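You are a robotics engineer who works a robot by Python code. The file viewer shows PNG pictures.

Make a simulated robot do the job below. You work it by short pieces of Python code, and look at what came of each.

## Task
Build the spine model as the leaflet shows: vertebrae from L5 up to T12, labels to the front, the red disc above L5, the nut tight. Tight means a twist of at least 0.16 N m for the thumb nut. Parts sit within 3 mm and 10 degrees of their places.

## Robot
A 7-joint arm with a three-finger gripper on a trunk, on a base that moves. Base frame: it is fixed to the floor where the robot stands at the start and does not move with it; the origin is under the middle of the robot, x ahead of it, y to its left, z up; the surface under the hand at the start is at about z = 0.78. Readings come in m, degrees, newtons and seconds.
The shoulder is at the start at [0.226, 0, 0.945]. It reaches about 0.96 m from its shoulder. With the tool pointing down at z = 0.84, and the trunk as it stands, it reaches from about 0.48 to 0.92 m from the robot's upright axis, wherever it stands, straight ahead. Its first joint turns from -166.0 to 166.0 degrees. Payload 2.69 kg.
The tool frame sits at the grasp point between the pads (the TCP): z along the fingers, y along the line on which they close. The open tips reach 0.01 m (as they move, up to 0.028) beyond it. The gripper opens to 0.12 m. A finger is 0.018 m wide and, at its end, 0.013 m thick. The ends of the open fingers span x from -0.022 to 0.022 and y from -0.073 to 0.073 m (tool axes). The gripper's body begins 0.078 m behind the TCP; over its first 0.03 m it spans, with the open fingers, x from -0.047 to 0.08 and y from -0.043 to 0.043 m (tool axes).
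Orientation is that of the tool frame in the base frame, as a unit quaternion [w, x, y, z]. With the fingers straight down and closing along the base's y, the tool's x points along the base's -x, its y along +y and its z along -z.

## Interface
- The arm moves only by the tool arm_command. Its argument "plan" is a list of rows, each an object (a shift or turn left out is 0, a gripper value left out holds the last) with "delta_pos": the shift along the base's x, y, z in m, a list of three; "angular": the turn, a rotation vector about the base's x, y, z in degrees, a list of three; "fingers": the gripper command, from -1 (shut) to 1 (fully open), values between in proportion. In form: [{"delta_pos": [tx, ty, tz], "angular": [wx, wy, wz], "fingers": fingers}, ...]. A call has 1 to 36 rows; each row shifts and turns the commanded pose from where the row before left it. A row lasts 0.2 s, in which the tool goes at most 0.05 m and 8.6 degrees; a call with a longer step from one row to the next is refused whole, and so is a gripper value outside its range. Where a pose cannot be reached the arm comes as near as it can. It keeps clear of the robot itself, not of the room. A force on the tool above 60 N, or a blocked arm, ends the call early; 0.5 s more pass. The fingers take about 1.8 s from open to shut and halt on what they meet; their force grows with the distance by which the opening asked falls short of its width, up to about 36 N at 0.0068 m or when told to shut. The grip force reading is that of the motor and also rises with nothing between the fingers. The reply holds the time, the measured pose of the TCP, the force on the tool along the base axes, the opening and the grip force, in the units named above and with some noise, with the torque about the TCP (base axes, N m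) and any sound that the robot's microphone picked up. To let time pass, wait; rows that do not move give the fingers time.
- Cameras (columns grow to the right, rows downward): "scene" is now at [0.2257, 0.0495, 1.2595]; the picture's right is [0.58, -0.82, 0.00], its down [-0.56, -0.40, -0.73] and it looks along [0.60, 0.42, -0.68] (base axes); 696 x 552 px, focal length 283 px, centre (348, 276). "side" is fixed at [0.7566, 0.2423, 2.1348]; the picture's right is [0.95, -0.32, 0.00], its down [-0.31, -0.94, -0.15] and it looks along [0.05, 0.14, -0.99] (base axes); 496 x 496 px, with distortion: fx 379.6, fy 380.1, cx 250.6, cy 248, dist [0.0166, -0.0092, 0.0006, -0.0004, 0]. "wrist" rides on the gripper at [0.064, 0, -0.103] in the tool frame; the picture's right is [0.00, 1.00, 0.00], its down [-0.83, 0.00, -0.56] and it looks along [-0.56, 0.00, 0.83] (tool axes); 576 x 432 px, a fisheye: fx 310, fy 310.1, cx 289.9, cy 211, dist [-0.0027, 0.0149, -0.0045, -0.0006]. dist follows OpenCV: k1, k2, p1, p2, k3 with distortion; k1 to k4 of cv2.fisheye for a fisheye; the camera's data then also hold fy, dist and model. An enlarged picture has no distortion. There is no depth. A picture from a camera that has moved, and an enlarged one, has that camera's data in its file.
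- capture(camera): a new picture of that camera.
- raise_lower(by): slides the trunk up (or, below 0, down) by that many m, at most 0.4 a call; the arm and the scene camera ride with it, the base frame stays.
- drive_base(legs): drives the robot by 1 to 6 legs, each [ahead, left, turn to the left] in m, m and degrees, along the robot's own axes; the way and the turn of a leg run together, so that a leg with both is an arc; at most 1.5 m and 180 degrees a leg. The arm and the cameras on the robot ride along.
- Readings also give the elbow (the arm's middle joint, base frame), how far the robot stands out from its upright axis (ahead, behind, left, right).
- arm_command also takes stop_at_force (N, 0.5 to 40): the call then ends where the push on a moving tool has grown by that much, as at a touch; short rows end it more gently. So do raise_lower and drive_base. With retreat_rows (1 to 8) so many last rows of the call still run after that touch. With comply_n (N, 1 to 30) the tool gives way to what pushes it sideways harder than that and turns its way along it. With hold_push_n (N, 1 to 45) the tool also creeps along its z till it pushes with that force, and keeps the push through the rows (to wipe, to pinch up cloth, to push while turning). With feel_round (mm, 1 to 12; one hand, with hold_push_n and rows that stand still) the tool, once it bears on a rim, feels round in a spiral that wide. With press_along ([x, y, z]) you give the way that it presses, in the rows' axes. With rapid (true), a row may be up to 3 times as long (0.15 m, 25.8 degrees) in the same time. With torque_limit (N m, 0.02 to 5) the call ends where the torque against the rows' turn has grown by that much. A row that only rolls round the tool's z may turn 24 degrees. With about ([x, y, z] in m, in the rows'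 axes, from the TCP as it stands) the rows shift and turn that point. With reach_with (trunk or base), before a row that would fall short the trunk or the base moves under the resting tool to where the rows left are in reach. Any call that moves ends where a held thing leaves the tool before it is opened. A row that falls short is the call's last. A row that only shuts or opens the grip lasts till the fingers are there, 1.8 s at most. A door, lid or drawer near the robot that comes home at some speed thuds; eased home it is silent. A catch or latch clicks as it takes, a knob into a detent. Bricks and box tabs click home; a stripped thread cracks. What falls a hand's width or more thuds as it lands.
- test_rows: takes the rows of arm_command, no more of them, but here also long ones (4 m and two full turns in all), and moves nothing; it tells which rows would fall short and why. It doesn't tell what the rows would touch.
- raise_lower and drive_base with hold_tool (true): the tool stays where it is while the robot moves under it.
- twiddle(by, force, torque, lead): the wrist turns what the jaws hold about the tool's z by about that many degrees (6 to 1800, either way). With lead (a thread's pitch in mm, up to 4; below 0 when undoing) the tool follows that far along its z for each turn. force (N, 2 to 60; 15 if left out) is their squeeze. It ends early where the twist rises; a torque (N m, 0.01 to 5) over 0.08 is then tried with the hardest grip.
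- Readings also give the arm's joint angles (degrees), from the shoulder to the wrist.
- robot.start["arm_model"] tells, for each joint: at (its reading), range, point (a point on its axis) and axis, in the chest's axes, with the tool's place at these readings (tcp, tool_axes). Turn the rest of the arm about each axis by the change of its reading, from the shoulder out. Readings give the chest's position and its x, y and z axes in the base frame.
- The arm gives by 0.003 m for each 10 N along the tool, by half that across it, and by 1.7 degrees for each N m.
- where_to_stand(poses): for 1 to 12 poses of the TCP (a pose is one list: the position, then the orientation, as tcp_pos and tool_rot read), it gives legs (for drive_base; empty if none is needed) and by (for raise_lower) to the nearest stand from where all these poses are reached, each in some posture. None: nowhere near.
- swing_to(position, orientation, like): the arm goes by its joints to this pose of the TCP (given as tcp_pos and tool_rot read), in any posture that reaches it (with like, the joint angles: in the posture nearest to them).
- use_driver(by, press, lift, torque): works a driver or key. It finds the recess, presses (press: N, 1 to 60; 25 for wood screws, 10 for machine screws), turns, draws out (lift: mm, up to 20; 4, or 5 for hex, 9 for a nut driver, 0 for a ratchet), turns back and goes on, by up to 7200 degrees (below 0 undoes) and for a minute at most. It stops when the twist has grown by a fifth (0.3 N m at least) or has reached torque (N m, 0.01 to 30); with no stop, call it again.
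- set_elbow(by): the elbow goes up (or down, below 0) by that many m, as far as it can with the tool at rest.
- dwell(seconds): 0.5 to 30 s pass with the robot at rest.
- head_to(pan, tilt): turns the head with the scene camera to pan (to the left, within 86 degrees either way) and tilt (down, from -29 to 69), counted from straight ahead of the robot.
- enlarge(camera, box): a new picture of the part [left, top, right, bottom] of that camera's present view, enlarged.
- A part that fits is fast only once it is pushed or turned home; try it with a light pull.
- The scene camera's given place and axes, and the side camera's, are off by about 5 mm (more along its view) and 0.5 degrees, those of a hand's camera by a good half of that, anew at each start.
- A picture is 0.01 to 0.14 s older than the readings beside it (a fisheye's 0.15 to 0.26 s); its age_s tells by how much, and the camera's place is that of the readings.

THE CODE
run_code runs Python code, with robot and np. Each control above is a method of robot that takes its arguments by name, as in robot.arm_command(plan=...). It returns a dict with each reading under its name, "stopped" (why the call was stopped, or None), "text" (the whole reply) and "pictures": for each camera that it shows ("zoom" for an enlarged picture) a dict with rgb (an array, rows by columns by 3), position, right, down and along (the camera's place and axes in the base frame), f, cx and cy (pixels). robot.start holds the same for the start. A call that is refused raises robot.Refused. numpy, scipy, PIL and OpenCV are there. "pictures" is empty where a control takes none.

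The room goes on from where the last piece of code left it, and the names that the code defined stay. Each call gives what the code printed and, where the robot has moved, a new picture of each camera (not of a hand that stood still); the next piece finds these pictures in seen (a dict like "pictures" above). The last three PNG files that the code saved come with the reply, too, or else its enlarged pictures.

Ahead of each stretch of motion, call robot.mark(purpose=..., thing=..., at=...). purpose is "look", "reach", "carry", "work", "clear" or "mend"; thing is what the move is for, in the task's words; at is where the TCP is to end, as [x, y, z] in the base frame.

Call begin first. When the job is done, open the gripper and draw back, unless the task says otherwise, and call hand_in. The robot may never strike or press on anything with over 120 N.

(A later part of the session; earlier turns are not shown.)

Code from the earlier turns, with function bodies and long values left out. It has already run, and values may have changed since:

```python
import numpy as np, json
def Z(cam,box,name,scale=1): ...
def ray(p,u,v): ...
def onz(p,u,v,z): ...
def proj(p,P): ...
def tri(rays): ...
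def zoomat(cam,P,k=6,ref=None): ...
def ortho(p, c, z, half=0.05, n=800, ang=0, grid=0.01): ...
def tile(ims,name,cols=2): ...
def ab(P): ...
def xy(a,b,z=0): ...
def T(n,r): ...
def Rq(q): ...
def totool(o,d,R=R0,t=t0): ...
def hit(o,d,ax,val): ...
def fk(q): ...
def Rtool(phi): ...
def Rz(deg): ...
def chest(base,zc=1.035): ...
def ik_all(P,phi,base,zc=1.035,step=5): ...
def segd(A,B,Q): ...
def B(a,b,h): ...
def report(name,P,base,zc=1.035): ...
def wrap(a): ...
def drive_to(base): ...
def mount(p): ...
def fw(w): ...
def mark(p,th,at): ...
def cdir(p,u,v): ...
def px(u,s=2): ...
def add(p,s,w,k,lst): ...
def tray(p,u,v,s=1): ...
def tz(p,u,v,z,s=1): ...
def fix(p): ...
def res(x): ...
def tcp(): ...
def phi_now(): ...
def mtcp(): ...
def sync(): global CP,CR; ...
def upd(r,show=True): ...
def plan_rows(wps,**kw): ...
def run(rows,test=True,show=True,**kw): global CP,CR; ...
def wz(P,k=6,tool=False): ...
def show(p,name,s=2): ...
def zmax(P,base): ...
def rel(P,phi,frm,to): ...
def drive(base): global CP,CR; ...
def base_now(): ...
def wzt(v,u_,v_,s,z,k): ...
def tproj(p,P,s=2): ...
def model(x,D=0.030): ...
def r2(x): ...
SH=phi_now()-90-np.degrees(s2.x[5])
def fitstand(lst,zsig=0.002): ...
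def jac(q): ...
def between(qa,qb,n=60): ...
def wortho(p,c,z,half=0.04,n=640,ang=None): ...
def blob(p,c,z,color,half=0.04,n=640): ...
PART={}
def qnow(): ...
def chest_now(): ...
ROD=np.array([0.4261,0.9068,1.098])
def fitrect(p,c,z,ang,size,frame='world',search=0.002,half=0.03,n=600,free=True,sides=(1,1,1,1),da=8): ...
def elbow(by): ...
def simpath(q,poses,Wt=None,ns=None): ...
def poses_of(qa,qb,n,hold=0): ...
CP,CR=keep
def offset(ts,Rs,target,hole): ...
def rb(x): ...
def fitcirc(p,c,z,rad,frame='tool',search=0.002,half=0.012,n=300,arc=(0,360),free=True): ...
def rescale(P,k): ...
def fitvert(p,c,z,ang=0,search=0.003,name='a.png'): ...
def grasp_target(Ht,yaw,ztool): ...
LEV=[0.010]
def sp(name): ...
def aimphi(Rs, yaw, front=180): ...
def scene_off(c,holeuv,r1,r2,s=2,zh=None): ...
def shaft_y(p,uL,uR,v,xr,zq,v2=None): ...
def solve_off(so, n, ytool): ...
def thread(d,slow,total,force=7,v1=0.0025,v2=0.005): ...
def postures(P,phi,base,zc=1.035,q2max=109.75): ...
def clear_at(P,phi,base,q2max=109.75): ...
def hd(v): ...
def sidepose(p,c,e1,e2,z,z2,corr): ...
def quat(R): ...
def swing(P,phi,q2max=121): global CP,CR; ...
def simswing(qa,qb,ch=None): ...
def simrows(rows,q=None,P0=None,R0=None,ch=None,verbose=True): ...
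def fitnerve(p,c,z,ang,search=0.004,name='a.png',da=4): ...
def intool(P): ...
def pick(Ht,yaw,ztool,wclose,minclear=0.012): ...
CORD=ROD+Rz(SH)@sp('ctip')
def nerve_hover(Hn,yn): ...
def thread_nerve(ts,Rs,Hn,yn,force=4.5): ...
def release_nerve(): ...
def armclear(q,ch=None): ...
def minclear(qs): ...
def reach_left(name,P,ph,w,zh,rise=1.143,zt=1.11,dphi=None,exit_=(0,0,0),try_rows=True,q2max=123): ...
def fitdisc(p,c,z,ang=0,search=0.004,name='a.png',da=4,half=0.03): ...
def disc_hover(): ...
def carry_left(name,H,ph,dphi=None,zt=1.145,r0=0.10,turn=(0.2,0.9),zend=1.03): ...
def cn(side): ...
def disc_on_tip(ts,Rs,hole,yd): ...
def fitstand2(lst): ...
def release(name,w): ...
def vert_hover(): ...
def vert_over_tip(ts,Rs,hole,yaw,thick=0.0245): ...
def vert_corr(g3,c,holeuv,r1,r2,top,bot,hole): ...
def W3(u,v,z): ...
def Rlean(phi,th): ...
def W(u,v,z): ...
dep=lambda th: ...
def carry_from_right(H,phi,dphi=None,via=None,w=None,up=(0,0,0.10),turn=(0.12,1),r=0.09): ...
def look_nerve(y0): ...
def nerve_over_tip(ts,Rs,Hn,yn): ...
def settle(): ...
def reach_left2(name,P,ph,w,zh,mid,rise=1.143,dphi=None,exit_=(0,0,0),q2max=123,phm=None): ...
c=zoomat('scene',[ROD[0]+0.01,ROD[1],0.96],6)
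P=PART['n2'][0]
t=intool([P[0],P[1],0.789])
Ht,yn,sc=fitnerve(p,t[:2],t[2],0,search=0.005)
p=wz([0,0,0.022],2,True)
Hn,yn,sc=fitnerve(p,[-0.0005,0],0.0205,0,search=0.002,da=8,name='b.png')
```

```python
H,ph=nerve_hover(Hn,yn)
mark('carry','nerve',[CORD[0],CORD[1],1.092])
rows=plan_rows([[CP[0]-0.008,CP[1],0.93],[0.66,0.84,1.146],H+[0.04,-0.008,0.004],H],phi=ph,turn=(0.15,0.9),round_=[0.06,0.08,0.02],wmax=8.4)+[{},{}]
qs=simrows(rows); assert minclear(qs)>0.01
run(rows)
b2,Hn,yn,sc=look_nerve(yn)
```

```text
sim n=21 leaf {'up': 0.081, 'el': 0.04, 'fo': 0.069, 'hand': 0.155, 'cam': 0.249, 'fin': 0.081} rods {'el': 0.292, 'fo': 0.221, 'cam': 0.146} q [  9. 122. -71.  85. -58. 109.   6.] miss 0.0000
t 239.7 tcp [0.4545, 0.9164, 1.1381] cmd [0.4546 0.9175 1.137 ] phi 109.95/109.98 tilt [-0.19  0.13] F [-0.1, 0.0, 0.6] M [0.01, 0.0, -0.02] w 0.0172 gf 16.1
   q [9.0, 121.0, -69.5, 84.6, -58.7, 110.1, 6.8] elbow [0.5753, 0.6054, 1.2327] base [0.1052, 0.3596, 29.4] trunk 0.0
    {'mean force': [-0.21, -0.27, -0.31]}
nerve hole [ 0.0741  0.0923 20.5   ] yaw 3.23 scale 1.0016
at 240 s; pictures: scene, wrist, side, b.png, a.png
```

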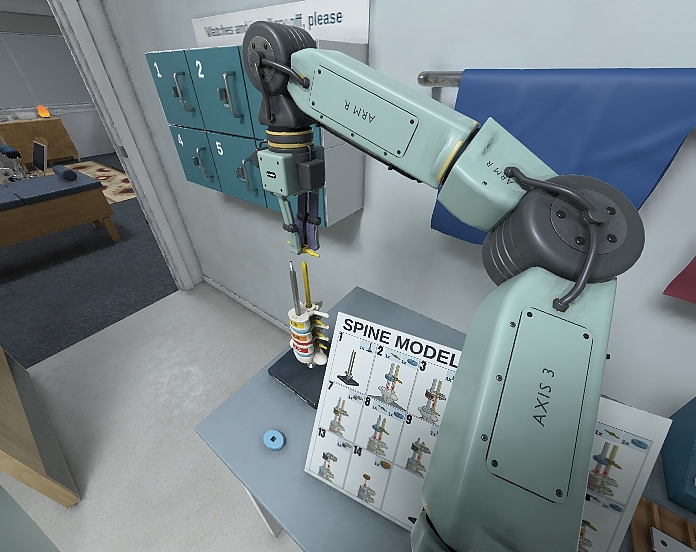

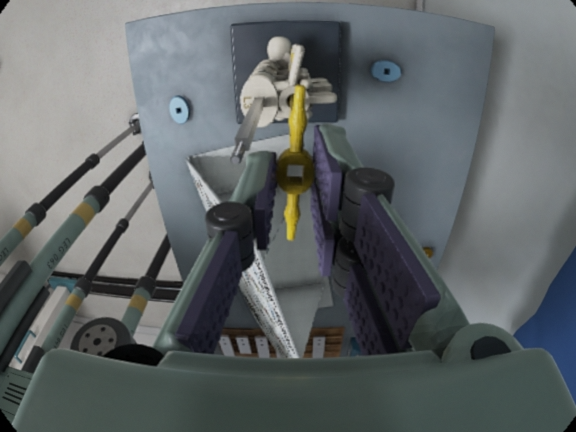

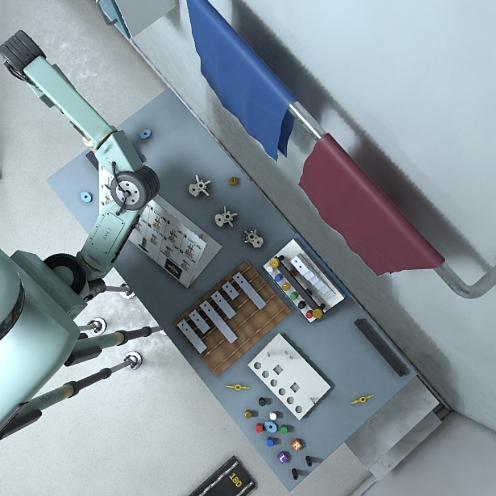

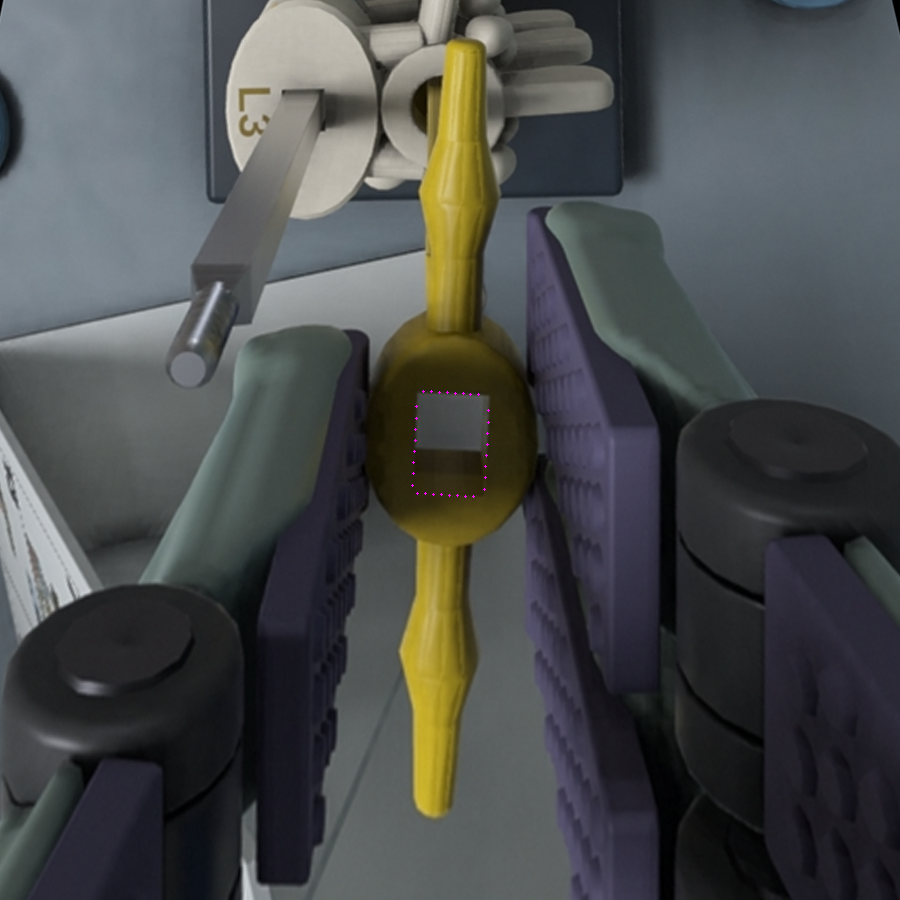

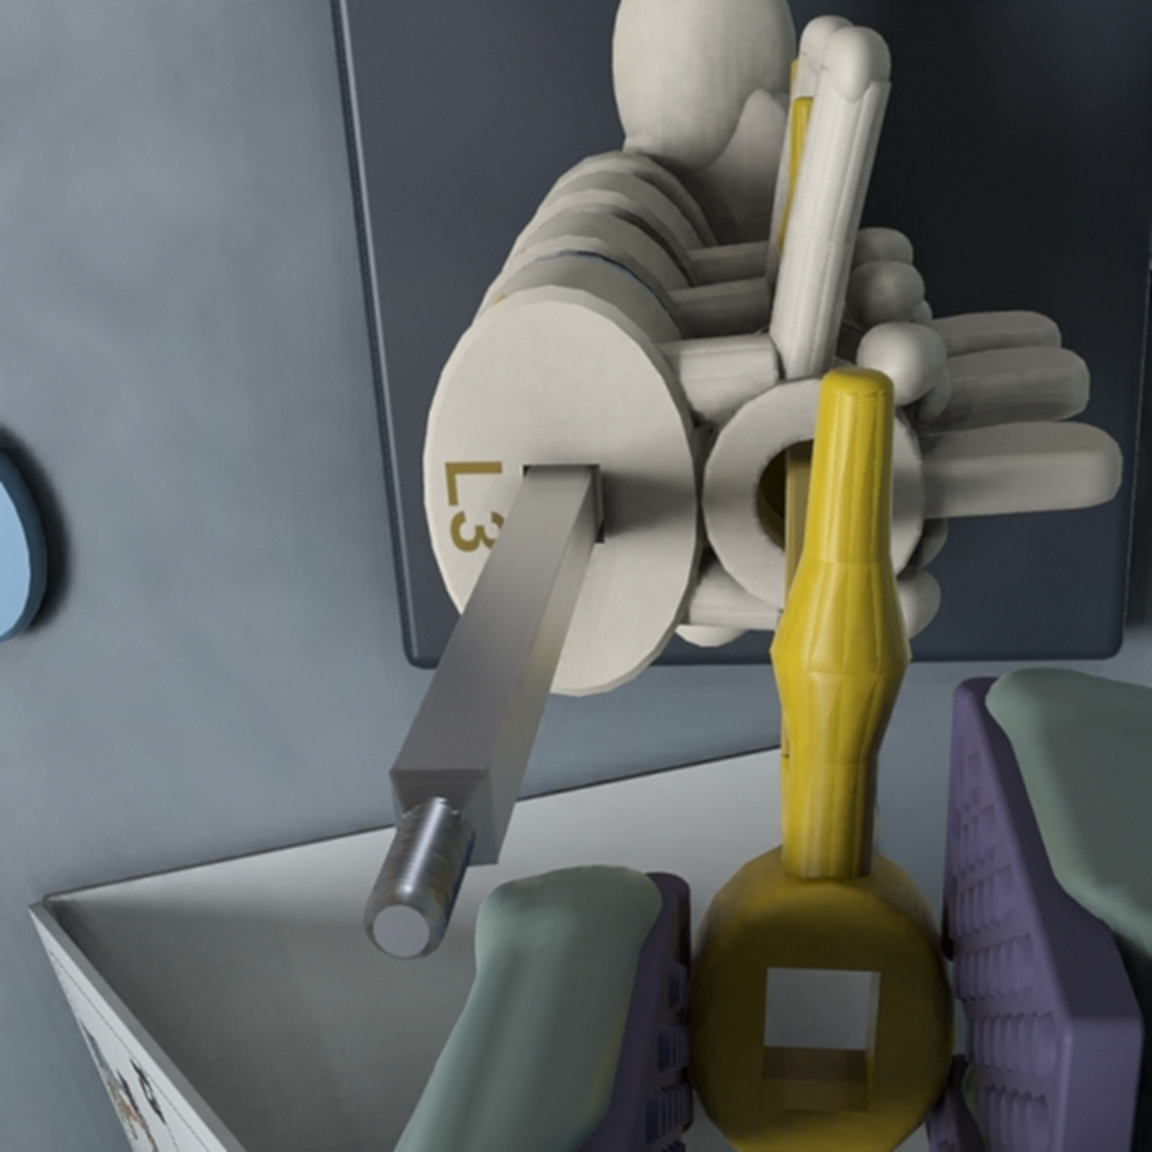

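```python
yn=2.9
ts,Rs=fitstand([(b2,'rsFL',390,770),(b2,'rsBL',490,768),(b2,'rsBR',498,862),(b2,'tip',400,930),(b2,'rtFL',526,468),(b2,'rtBL',594,467)],zsig=0.001)
dW=offset(ts,Rs,'ctip',Hn); print(dW*1000,aimphi(Rs,yn,90))
```

```text
stand in tool [ -0.4643 -29.6191  38.8719] expected [ -0.316  -30.4156  39.    ] rot deg [ 0.1735 -0.9792 -0.0778] res 1.02 sd [0.369  0.1674 0.8538]
[  0.6419   0.5942 -35.2723] 113.935386387139
at 240 s; pictures: none, as the robot has not moved
```

```python
b3=nerve_over_tip(ts,Rs,Hn,yn)
```

```text
shift [  0.6419   0.5942 -35.2723] phi 113.935386387139
t 242.0 tcp [0.4545, 0.9196, 1.112] cmd [0.4552 0.9181 1.112 ] phi 113.83/113.94 tilt [-0.41 -0.  ] F [-3.3, -1.2, -0.9] M [-0.01, 0.11, -0.01] w 0.0172 gf 16.2
   q [9.6, 118.3, -70.3, 88.0, -60.5, 108.1, 3.9] elbow [0.5848, 0.6084, 1.2199] base [0.1052, 0.3596, 29.4] trunk -0.001
   STOP stopped in row 8: the force on the tool changed by as much as was asked; the commanded pose now lies on the row's line, as far along as the tool got
at 242 s; pictures: scene, wrist, side, a.png
```

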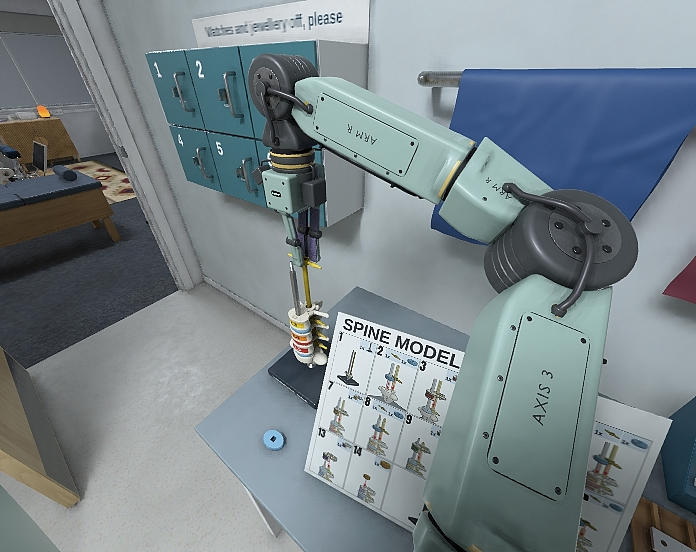

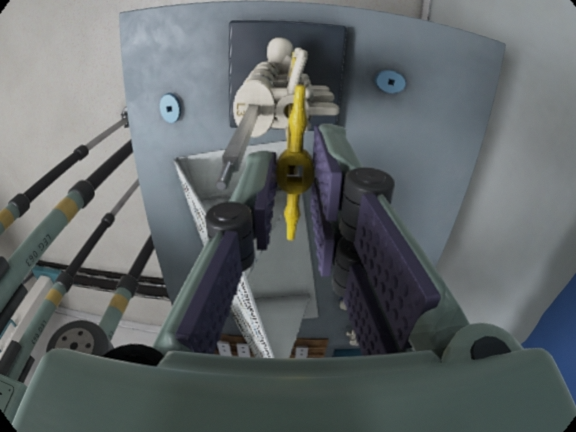

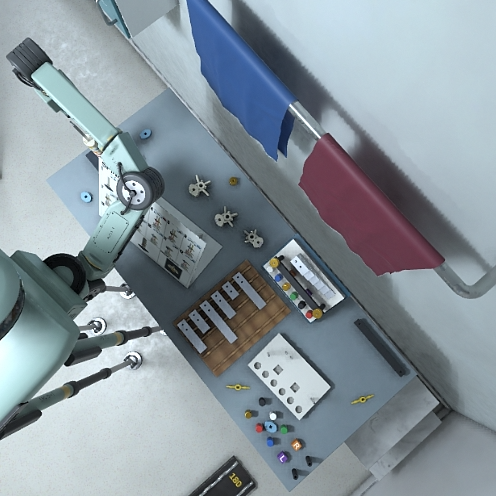

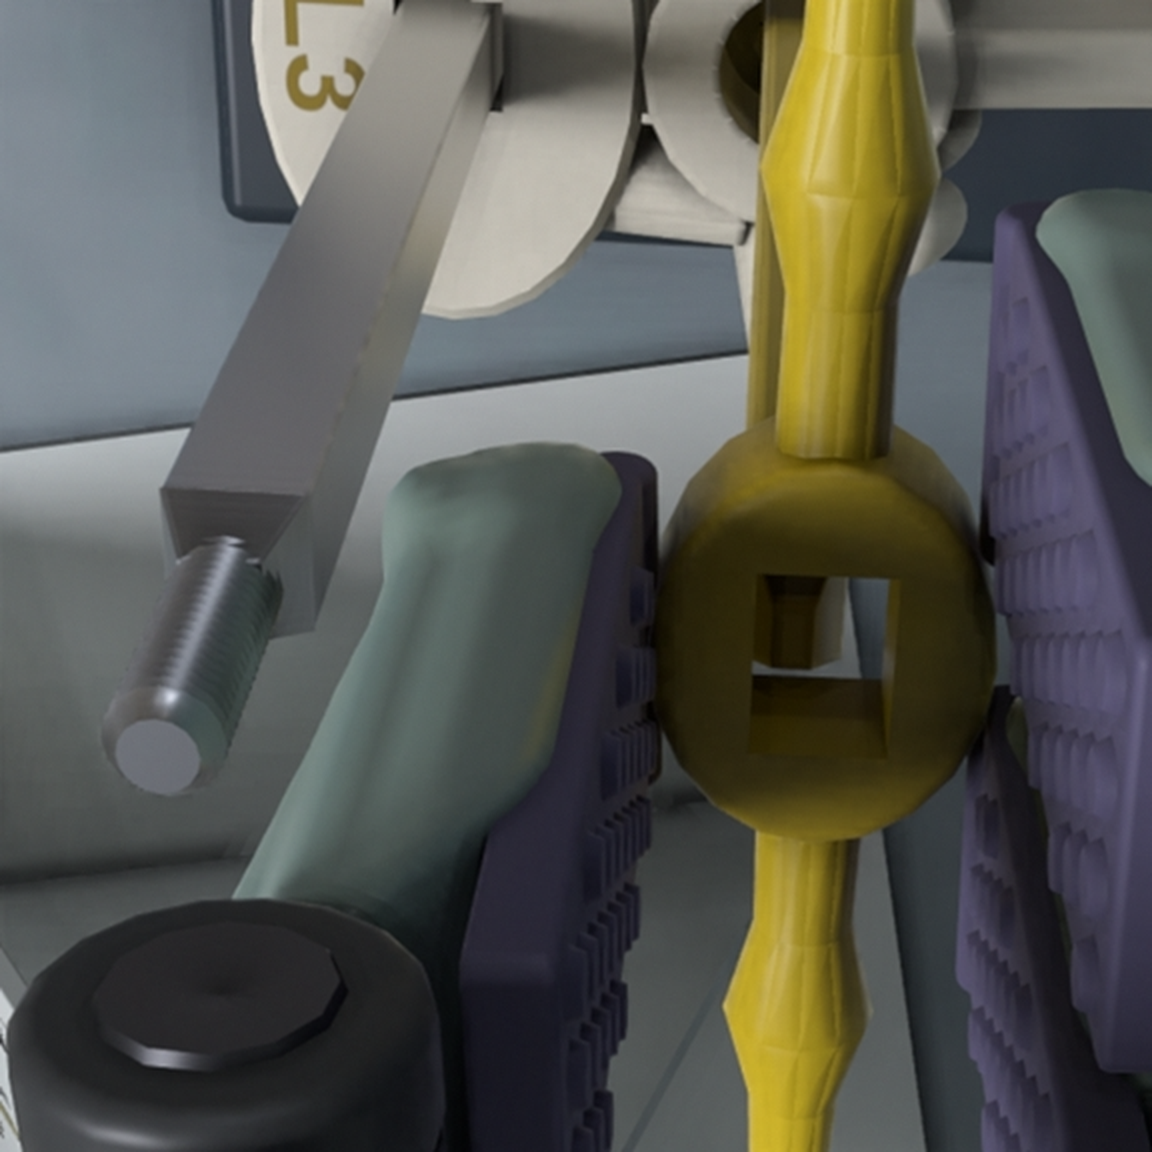

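```python
ts,Rs=fitstand([(b3,'rsFL',162,489),(b3,'rsBL',304,496),(b3,'rsBR',315,629),(b3,'tip',157,756),(b3,'ctipR',792,668)],zsig=0.0015)
d=offset(ts,Rs,'ctip',Hn); print(d*1000, CR.T@d*1000, aimphi(Rs,yn,90))
p=wz([0,0,0.022],2,True); Hn2,yn2,sc=fitnerve(p,[0,0],0.0205,3,search=0.001,da=4,name='b.png')
c=zoomat('scene',CORD+[0,0,0.0],6); show(c,'a.png',2)
```

```text
stand in tool [ -0.6832 -31.8868  12.2184] expected [  1.5085 -31.1974  13.9836] rot deg [-0.3853 -0.1691 -0.5235] res 0.99 sd [0.2075 0.104  0.3631]
[-0.5329 -2.5034 -8.3097] [-2.0719 -1.5027  8.3097] 114.38328381733844
nerve hole [ 0.0496  0.1114 20.5   ] yaw 1.70 scale 0.9847
at 242 s; pictures: b.png, a.png
```

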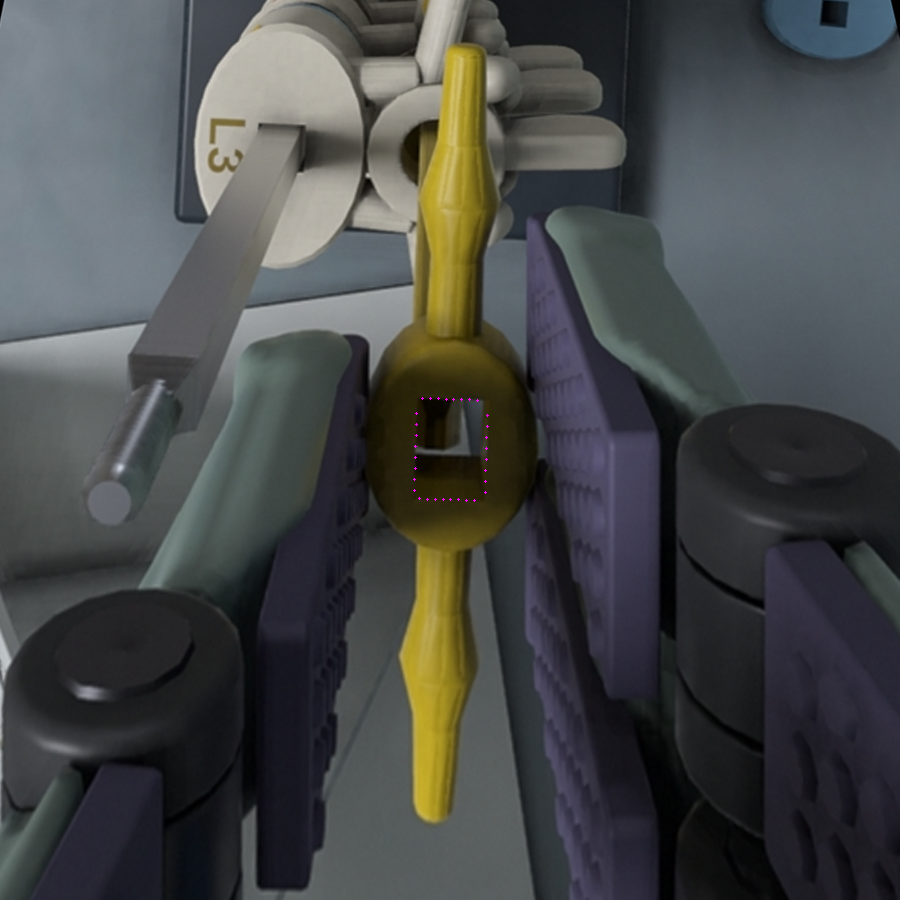

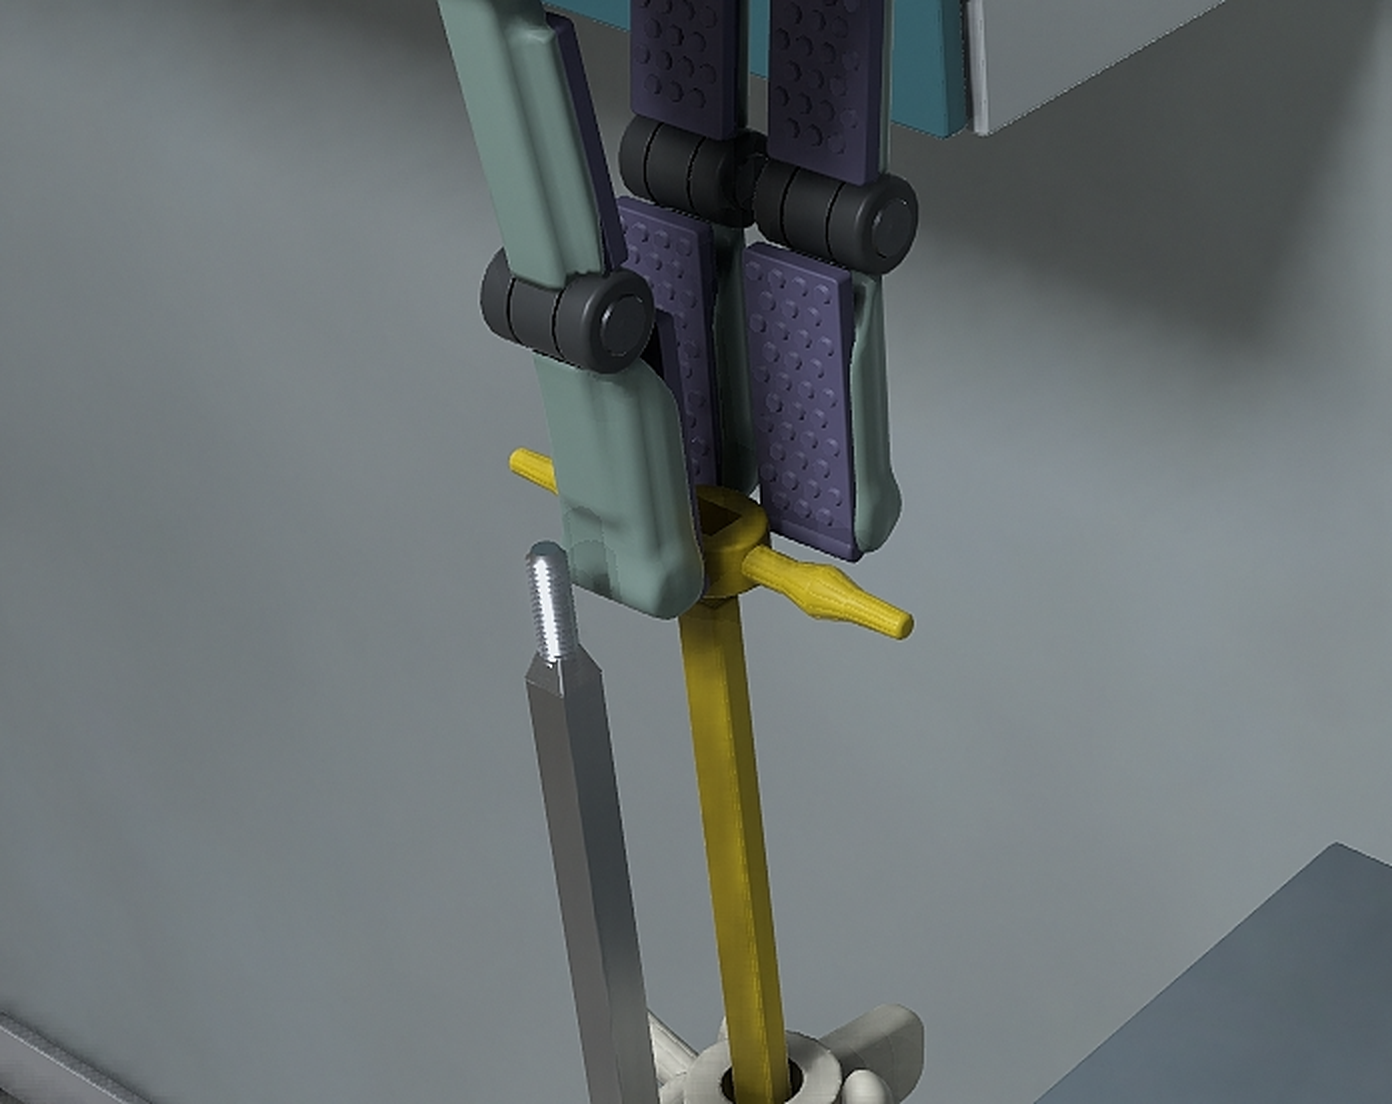

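```python
dd=d[:2]*0.9
r=thread(dd,0.0205,0.0205,force=7,v1=0.0021)
b4=wz([0.0,-0.012,0.028],3,True); show(b4,'a.png')
```

```text
sim n=11 leaf {'up': 0.086, 'el': 0.092, 'fo': 0.143, 'hand': 0.117, 'cam': 0.22, 'fin': 0.064} rods {'el': 0.286, 'fo': 0.179, 'cam': 0.106} q [ 10. 116. -71.  91. -62. 107.   5.] miss 0.0000
t 244.7 tcp [0.4545, 0.9159, 1.0912] cmd [0.4547 0.9158 1.0915] phi 113.83/113.94 tilt [-0.45  0.15] F [-2.6, 1.6, 1.3] M [0.01, 0.08, 0.0] w 0.0172 gf 16.3
   q [10.8, 116.8, -71.0, 91.3, -61.3, 106.0, 5.0] elbow [0.5929, 0.6022, 1.2078] base [0.1052, 0.3596, 29.4] trunk -0.001
at 245 s; pictures: scene, wrist, side, a.png
```

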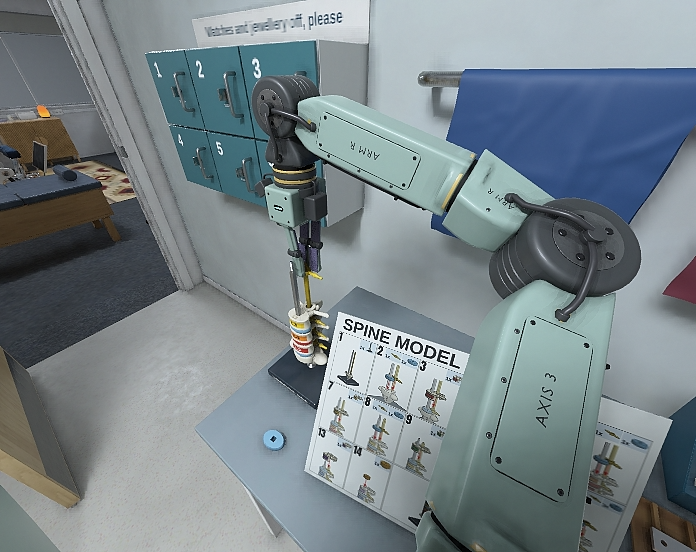

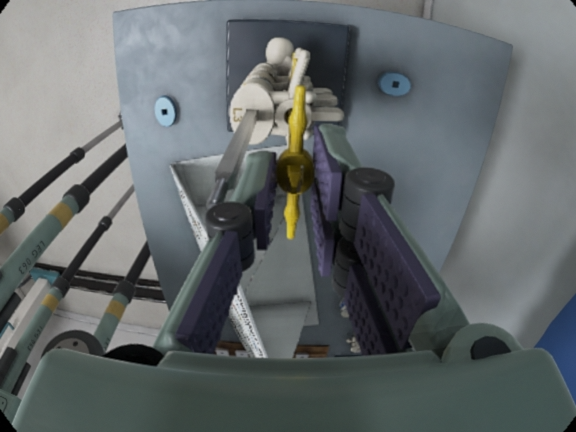

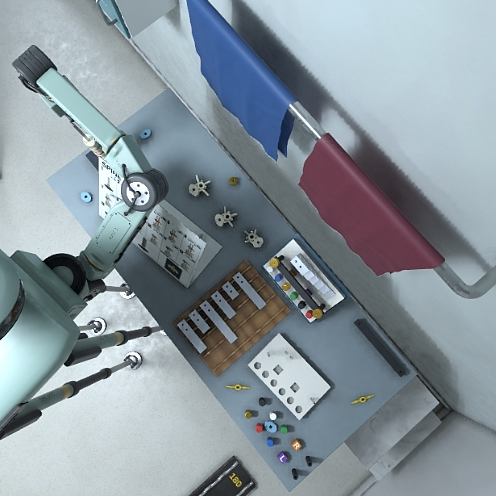

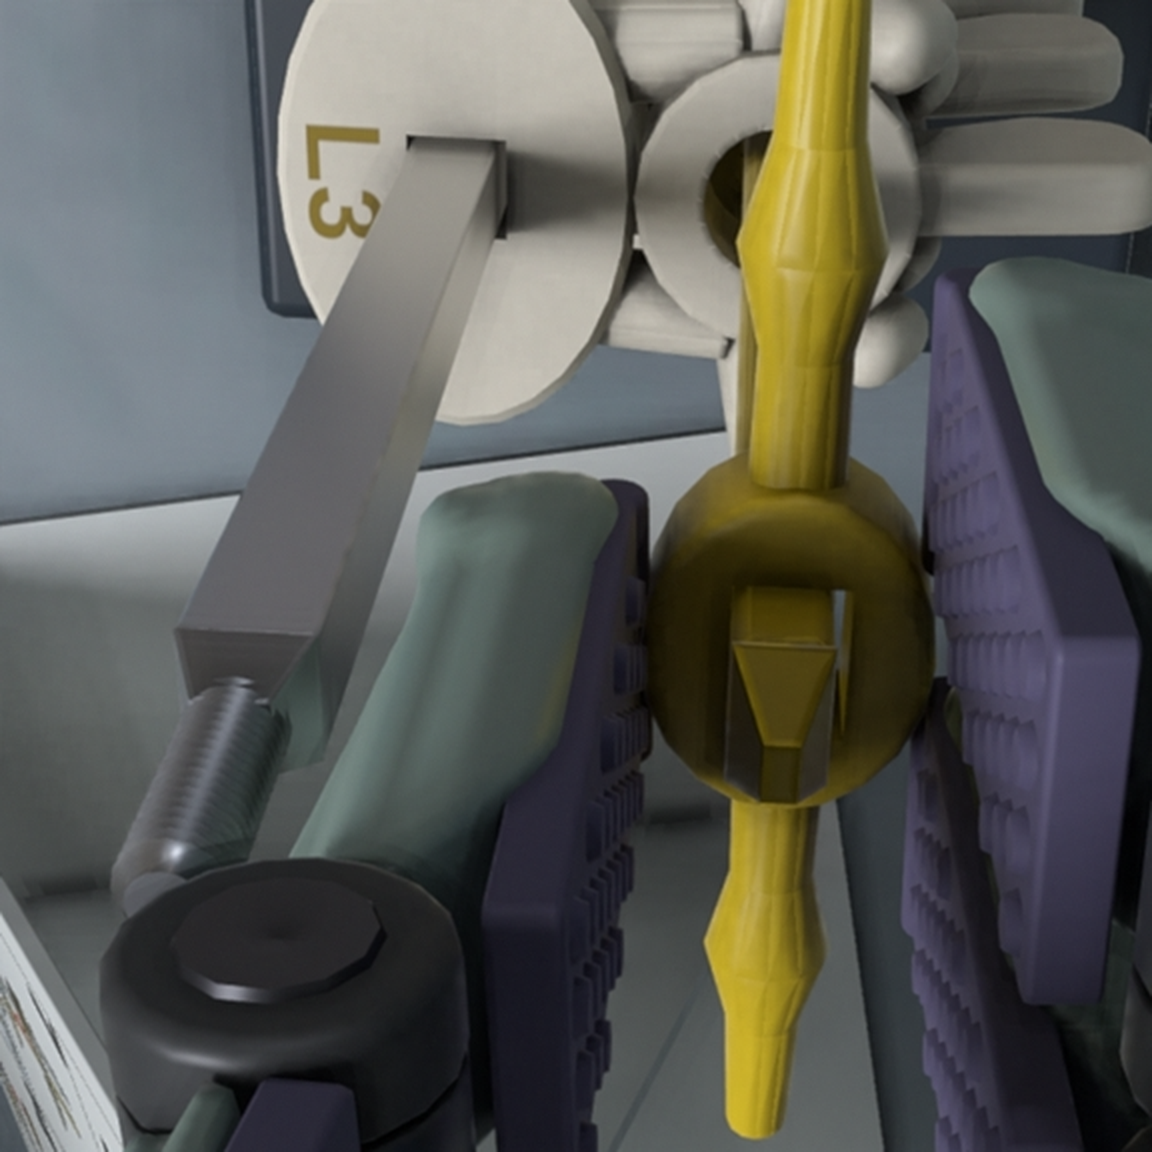

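```python
mark('clear','nerve',CP+[0,0,0.05])
r=run([{'fingers':fw(0.021)},{},{}],test=False)
c=zoomat('scene',[ROD[0]+0.01,ROD[1],0.97],6); show(c,'a.png',1.5)
```

```text
t 245.4 tcp [0.4559, 0.9157, 1.09] cmd [0.4547 0.9158 1.0915] phi 113.92/113.94 tilt [0.16 0.03] F [-0.6, -0.9, 0.2] M [-0.04, 0.0, -0.01] w 0.0212 gf 0.1
   q [10.6, 117.0, -71.2, 91.3, -61.5, 106.2, 5.0] elbow [0.5937, 0.6049, 1.2091] base [0.1052, 0.3596, 29.4] trunk -0.001
    {'mean force': [-0.67, 0.39, 0.34]}
at 245 s; pictures: scene, wrist, side, a.png
```

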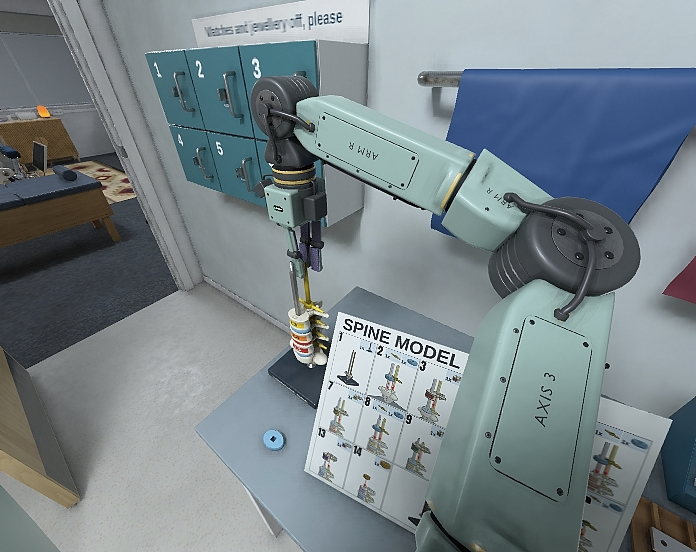

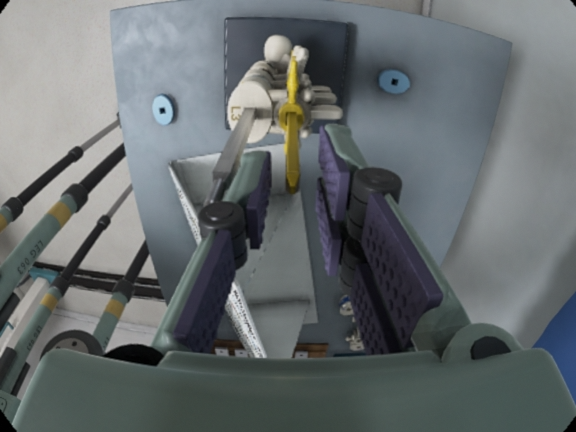

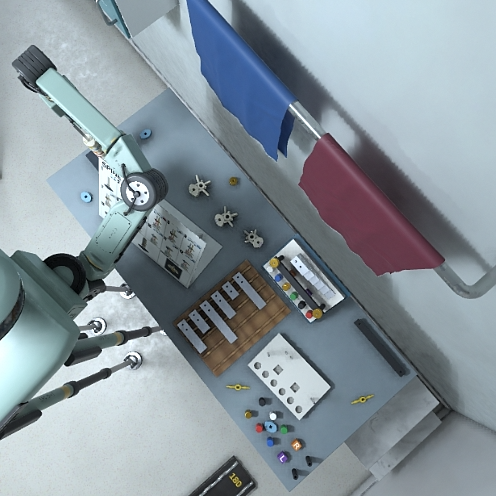

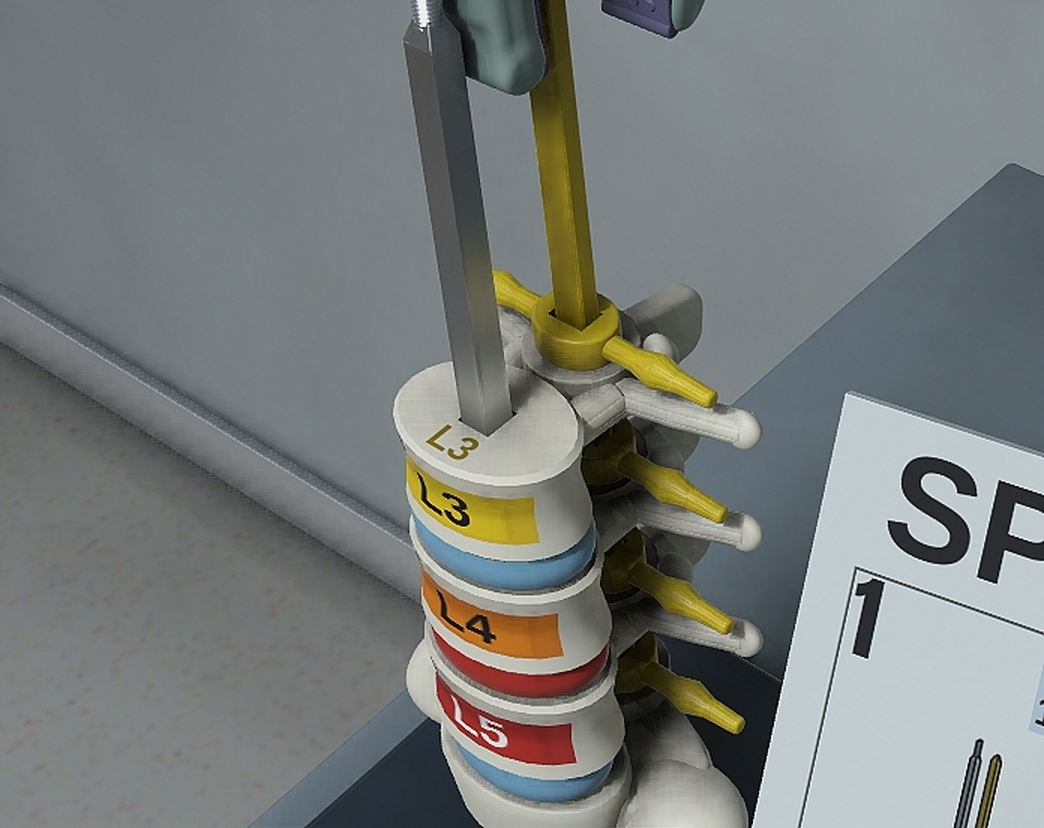

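```python
P=PART['blueC'][0]
r=reach_left2('blue disc',P,108.3,0.060,0.858,[0.5785,0.9707,1.11],exit_=CR@np.array([0,0.0015,0]))
settle()
print(armclear(qnow())[0])
t=intool(P+[0,0,0.001]); print(t)
p=wz(t,3,True)
Ht,yd,sc=fitdisc(p,t[:2],t[2],0,search=0.005,name='a.png')
```

```text
sim n=6 leaf {'up': 0.085, 'el': 0.091, 'fo': 0.137, 'hand': 0.123, 'cam': 0.225, 'fin': 0.066} rods {'el': 0.253, 'fo': 0.185, 'cam': 0.112} q [  4. 117. -79.  63. -70. 111. -13.] miss 0.0000
t 247.0 tcp [0.5802, 0.9685, 1.1097] cmd [0.5785 0.9707 1.11  ] phi 108.14/108.30 tilt [-0.16 -0.03] F [-0.7, -0.6, -0.2] M [0.03, 0.0, 0.0] w 0.0604 gf 0.0
   q [4.5, 116.6, -78.3, 63.7, -69.7, 111.2, -12.7] elbow [0.5776, 0.638, 1.2017] base [0.1052, 0.3596, 29.4] trunk -0.001
 swing: leaf 0.085 rods 0.077 max a 0.895 [   5.  123. -120.   86.  -52.   67.  -14.]
t 248.6 tcp [0.5778, 0.9714, 0.8589] cmd [0.5785 0.9707 0.858 ] phi 108.55/108.30 tilt [ 0.09 -0.07] F [0.0, 0.4, 0.2] M [0.0, 0.01, 0.01] w 0.0604 gf 0.3
   q [7.8, 116.1, -111.2, 86.1, -61.4, 72.9, -10.0] elbow [0.5983, 0.6189, 1.1844] base [0.1052, 0.3596, 29.4] trunk -0.001
{'up': np.float64(0.08414940086021475), 'el': np.float64(0.06933155605096142), 'fo': np.float64(0.11315016615659838), 'hand': np.float64(0.14751581904712027), 'cam': np.float64(0.23486427387954714), 'fin': np.float64(0.17706878307951612)}
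[0.    0.    0.068]
disc hole [ 0.0029  1.2971 68.    ] yaw -0.04 scale 0.9674
at 249 s; pictures: scene, wrist, side, a.png
```

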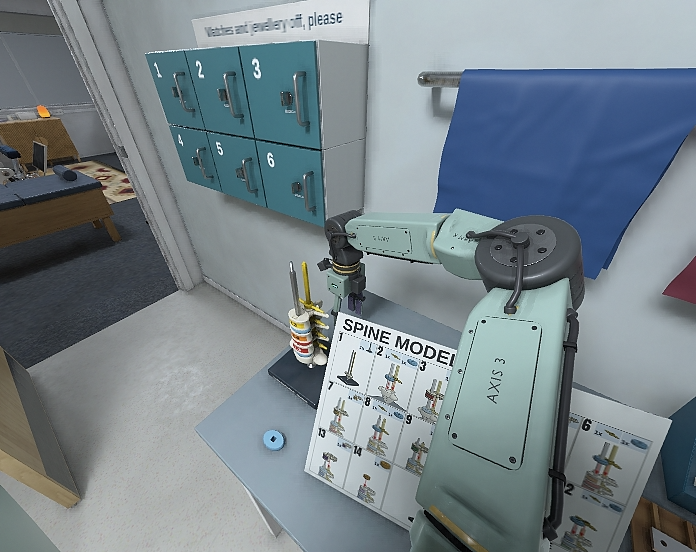

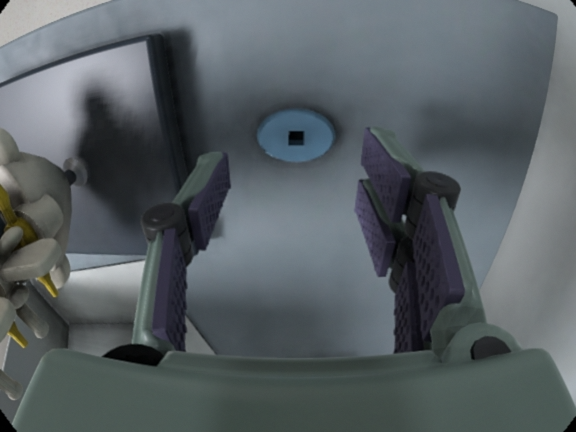

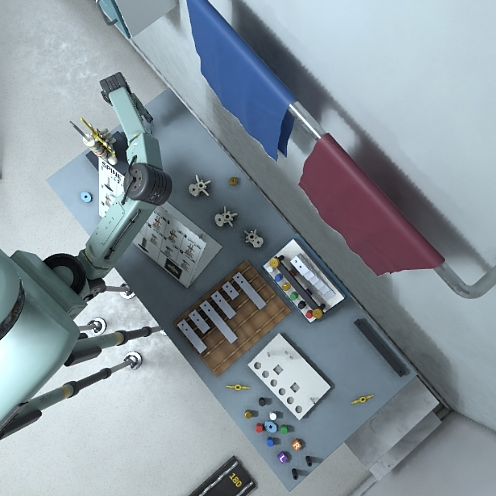

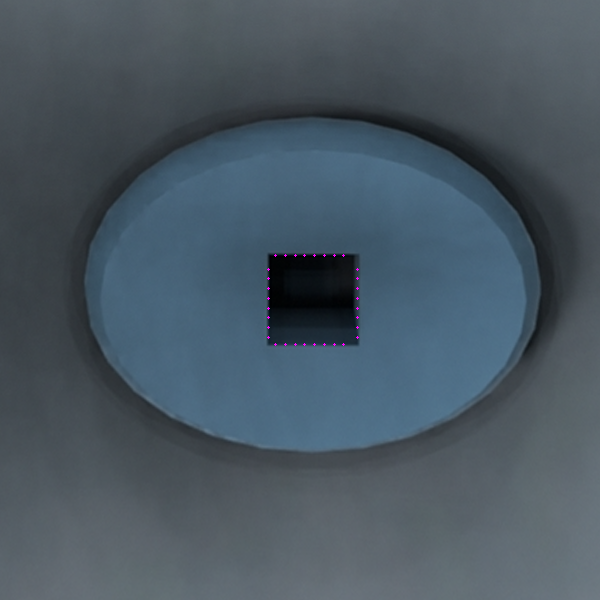

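```python
r=pick(Ht,yd,0.020,0.041)
assert not r['stopped'] and 0.044<r['width']<0.047
H=disc_hover()
mark('carry','blue disc',[ROD[0],ROD[1],1.03])
rows=plan_rows([[CP[0],CP[1],1.149],H+[0.035,0.015,0.004],H],phi=SH,turn=(0.15,0.92),round_=[0.07,0.02],wmax=8.4)+[{},{}]
qs=simrows(rows); assert minclear(qs)>0.01
Tp=np.array([chest_now()[0]+chest_now()[1]@fk(q)[0] for q in qs]); dc=np.linalg.norm(Tp[:,:2]-CORD[:2],axis=1); assert Tp[dc<0.08,2].min()>1.135
run(rows)
e1=wz([0.0,0,0.02],3,True); hole,yd,sc=fitdisc(e1,[0,0],0.020,0,search=0.003,name='b.png')
e2=wz([0.018,0,0.06],3,True); show(e2,'a.png')
```

```text
sim n=9 leaf {'up': 0.041, 'el': 0.025, 'fo': 0.081, 'hand': 0.148, 'cam': 0.236, 'fin': 0.179} rods {'el': 0.275, 'fo': 0.087, 'cam': 0.132} q [   9.  108. -108.   86.  -71.   74.   -7.] miss 0.0000
t 251.4 tcp [0.5784, 0.9711, 0.8112] cmd [0.5794 0.9721 0.81  ] phi 108.55/108.34 tilt [ 0.09 -0.07] F [-0.2, 0.6, -0.5] M [-0.02, 0.02, 0.0] w 0.0462 gf 21.2
   q [8.8, 107.7, -108.1, 86.5, -70.6, 74.0, -6.8] elbow [0.6155, 0.6222, 1.1372] base [0.1052, 0.3596, 29.4] trunk -0.001
    {'mean force': [0.02, 0.14, 0.17]}
 sim n=18 leaf {'up': 0.041, 'el': 0.026, 'fo': 0.081, 'hand': 0.149, 'cam': 0.227, 'fin': 0.082} rods {'el': 0.271, 'fo': 0.09, 'cam': 0.133} q [  9. 122. -68.  89. -56. 109. 101.] miss 0.0000
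t 255.1 tcp [0.4163, 0.9015, 1.1415] cmd [0.4149 0.9025 1.141 ] phi 20.87/20.96 tilt [-0.11 -0.02] F [-1.0, -0.1, 0.3] M [0.0, 0.0, 0.0] w 0.0462 gf 20.4
   q [8.4, 121.4, -67.1, 89.2, -56.5, 109.8, 102.0] elbow [0.5744, 0.6057, 1.2388] base [0.1052, 0.3596, 29.4] trunk -0.001
    {'mean force': [-0.29, -0.24, -0.55]}
disc hole [ 0.15  0.35 20.  ] yaw 0.00 scale 0.9783
at 255 s; pictures: scene, wrist, side, b.png, a.png
```

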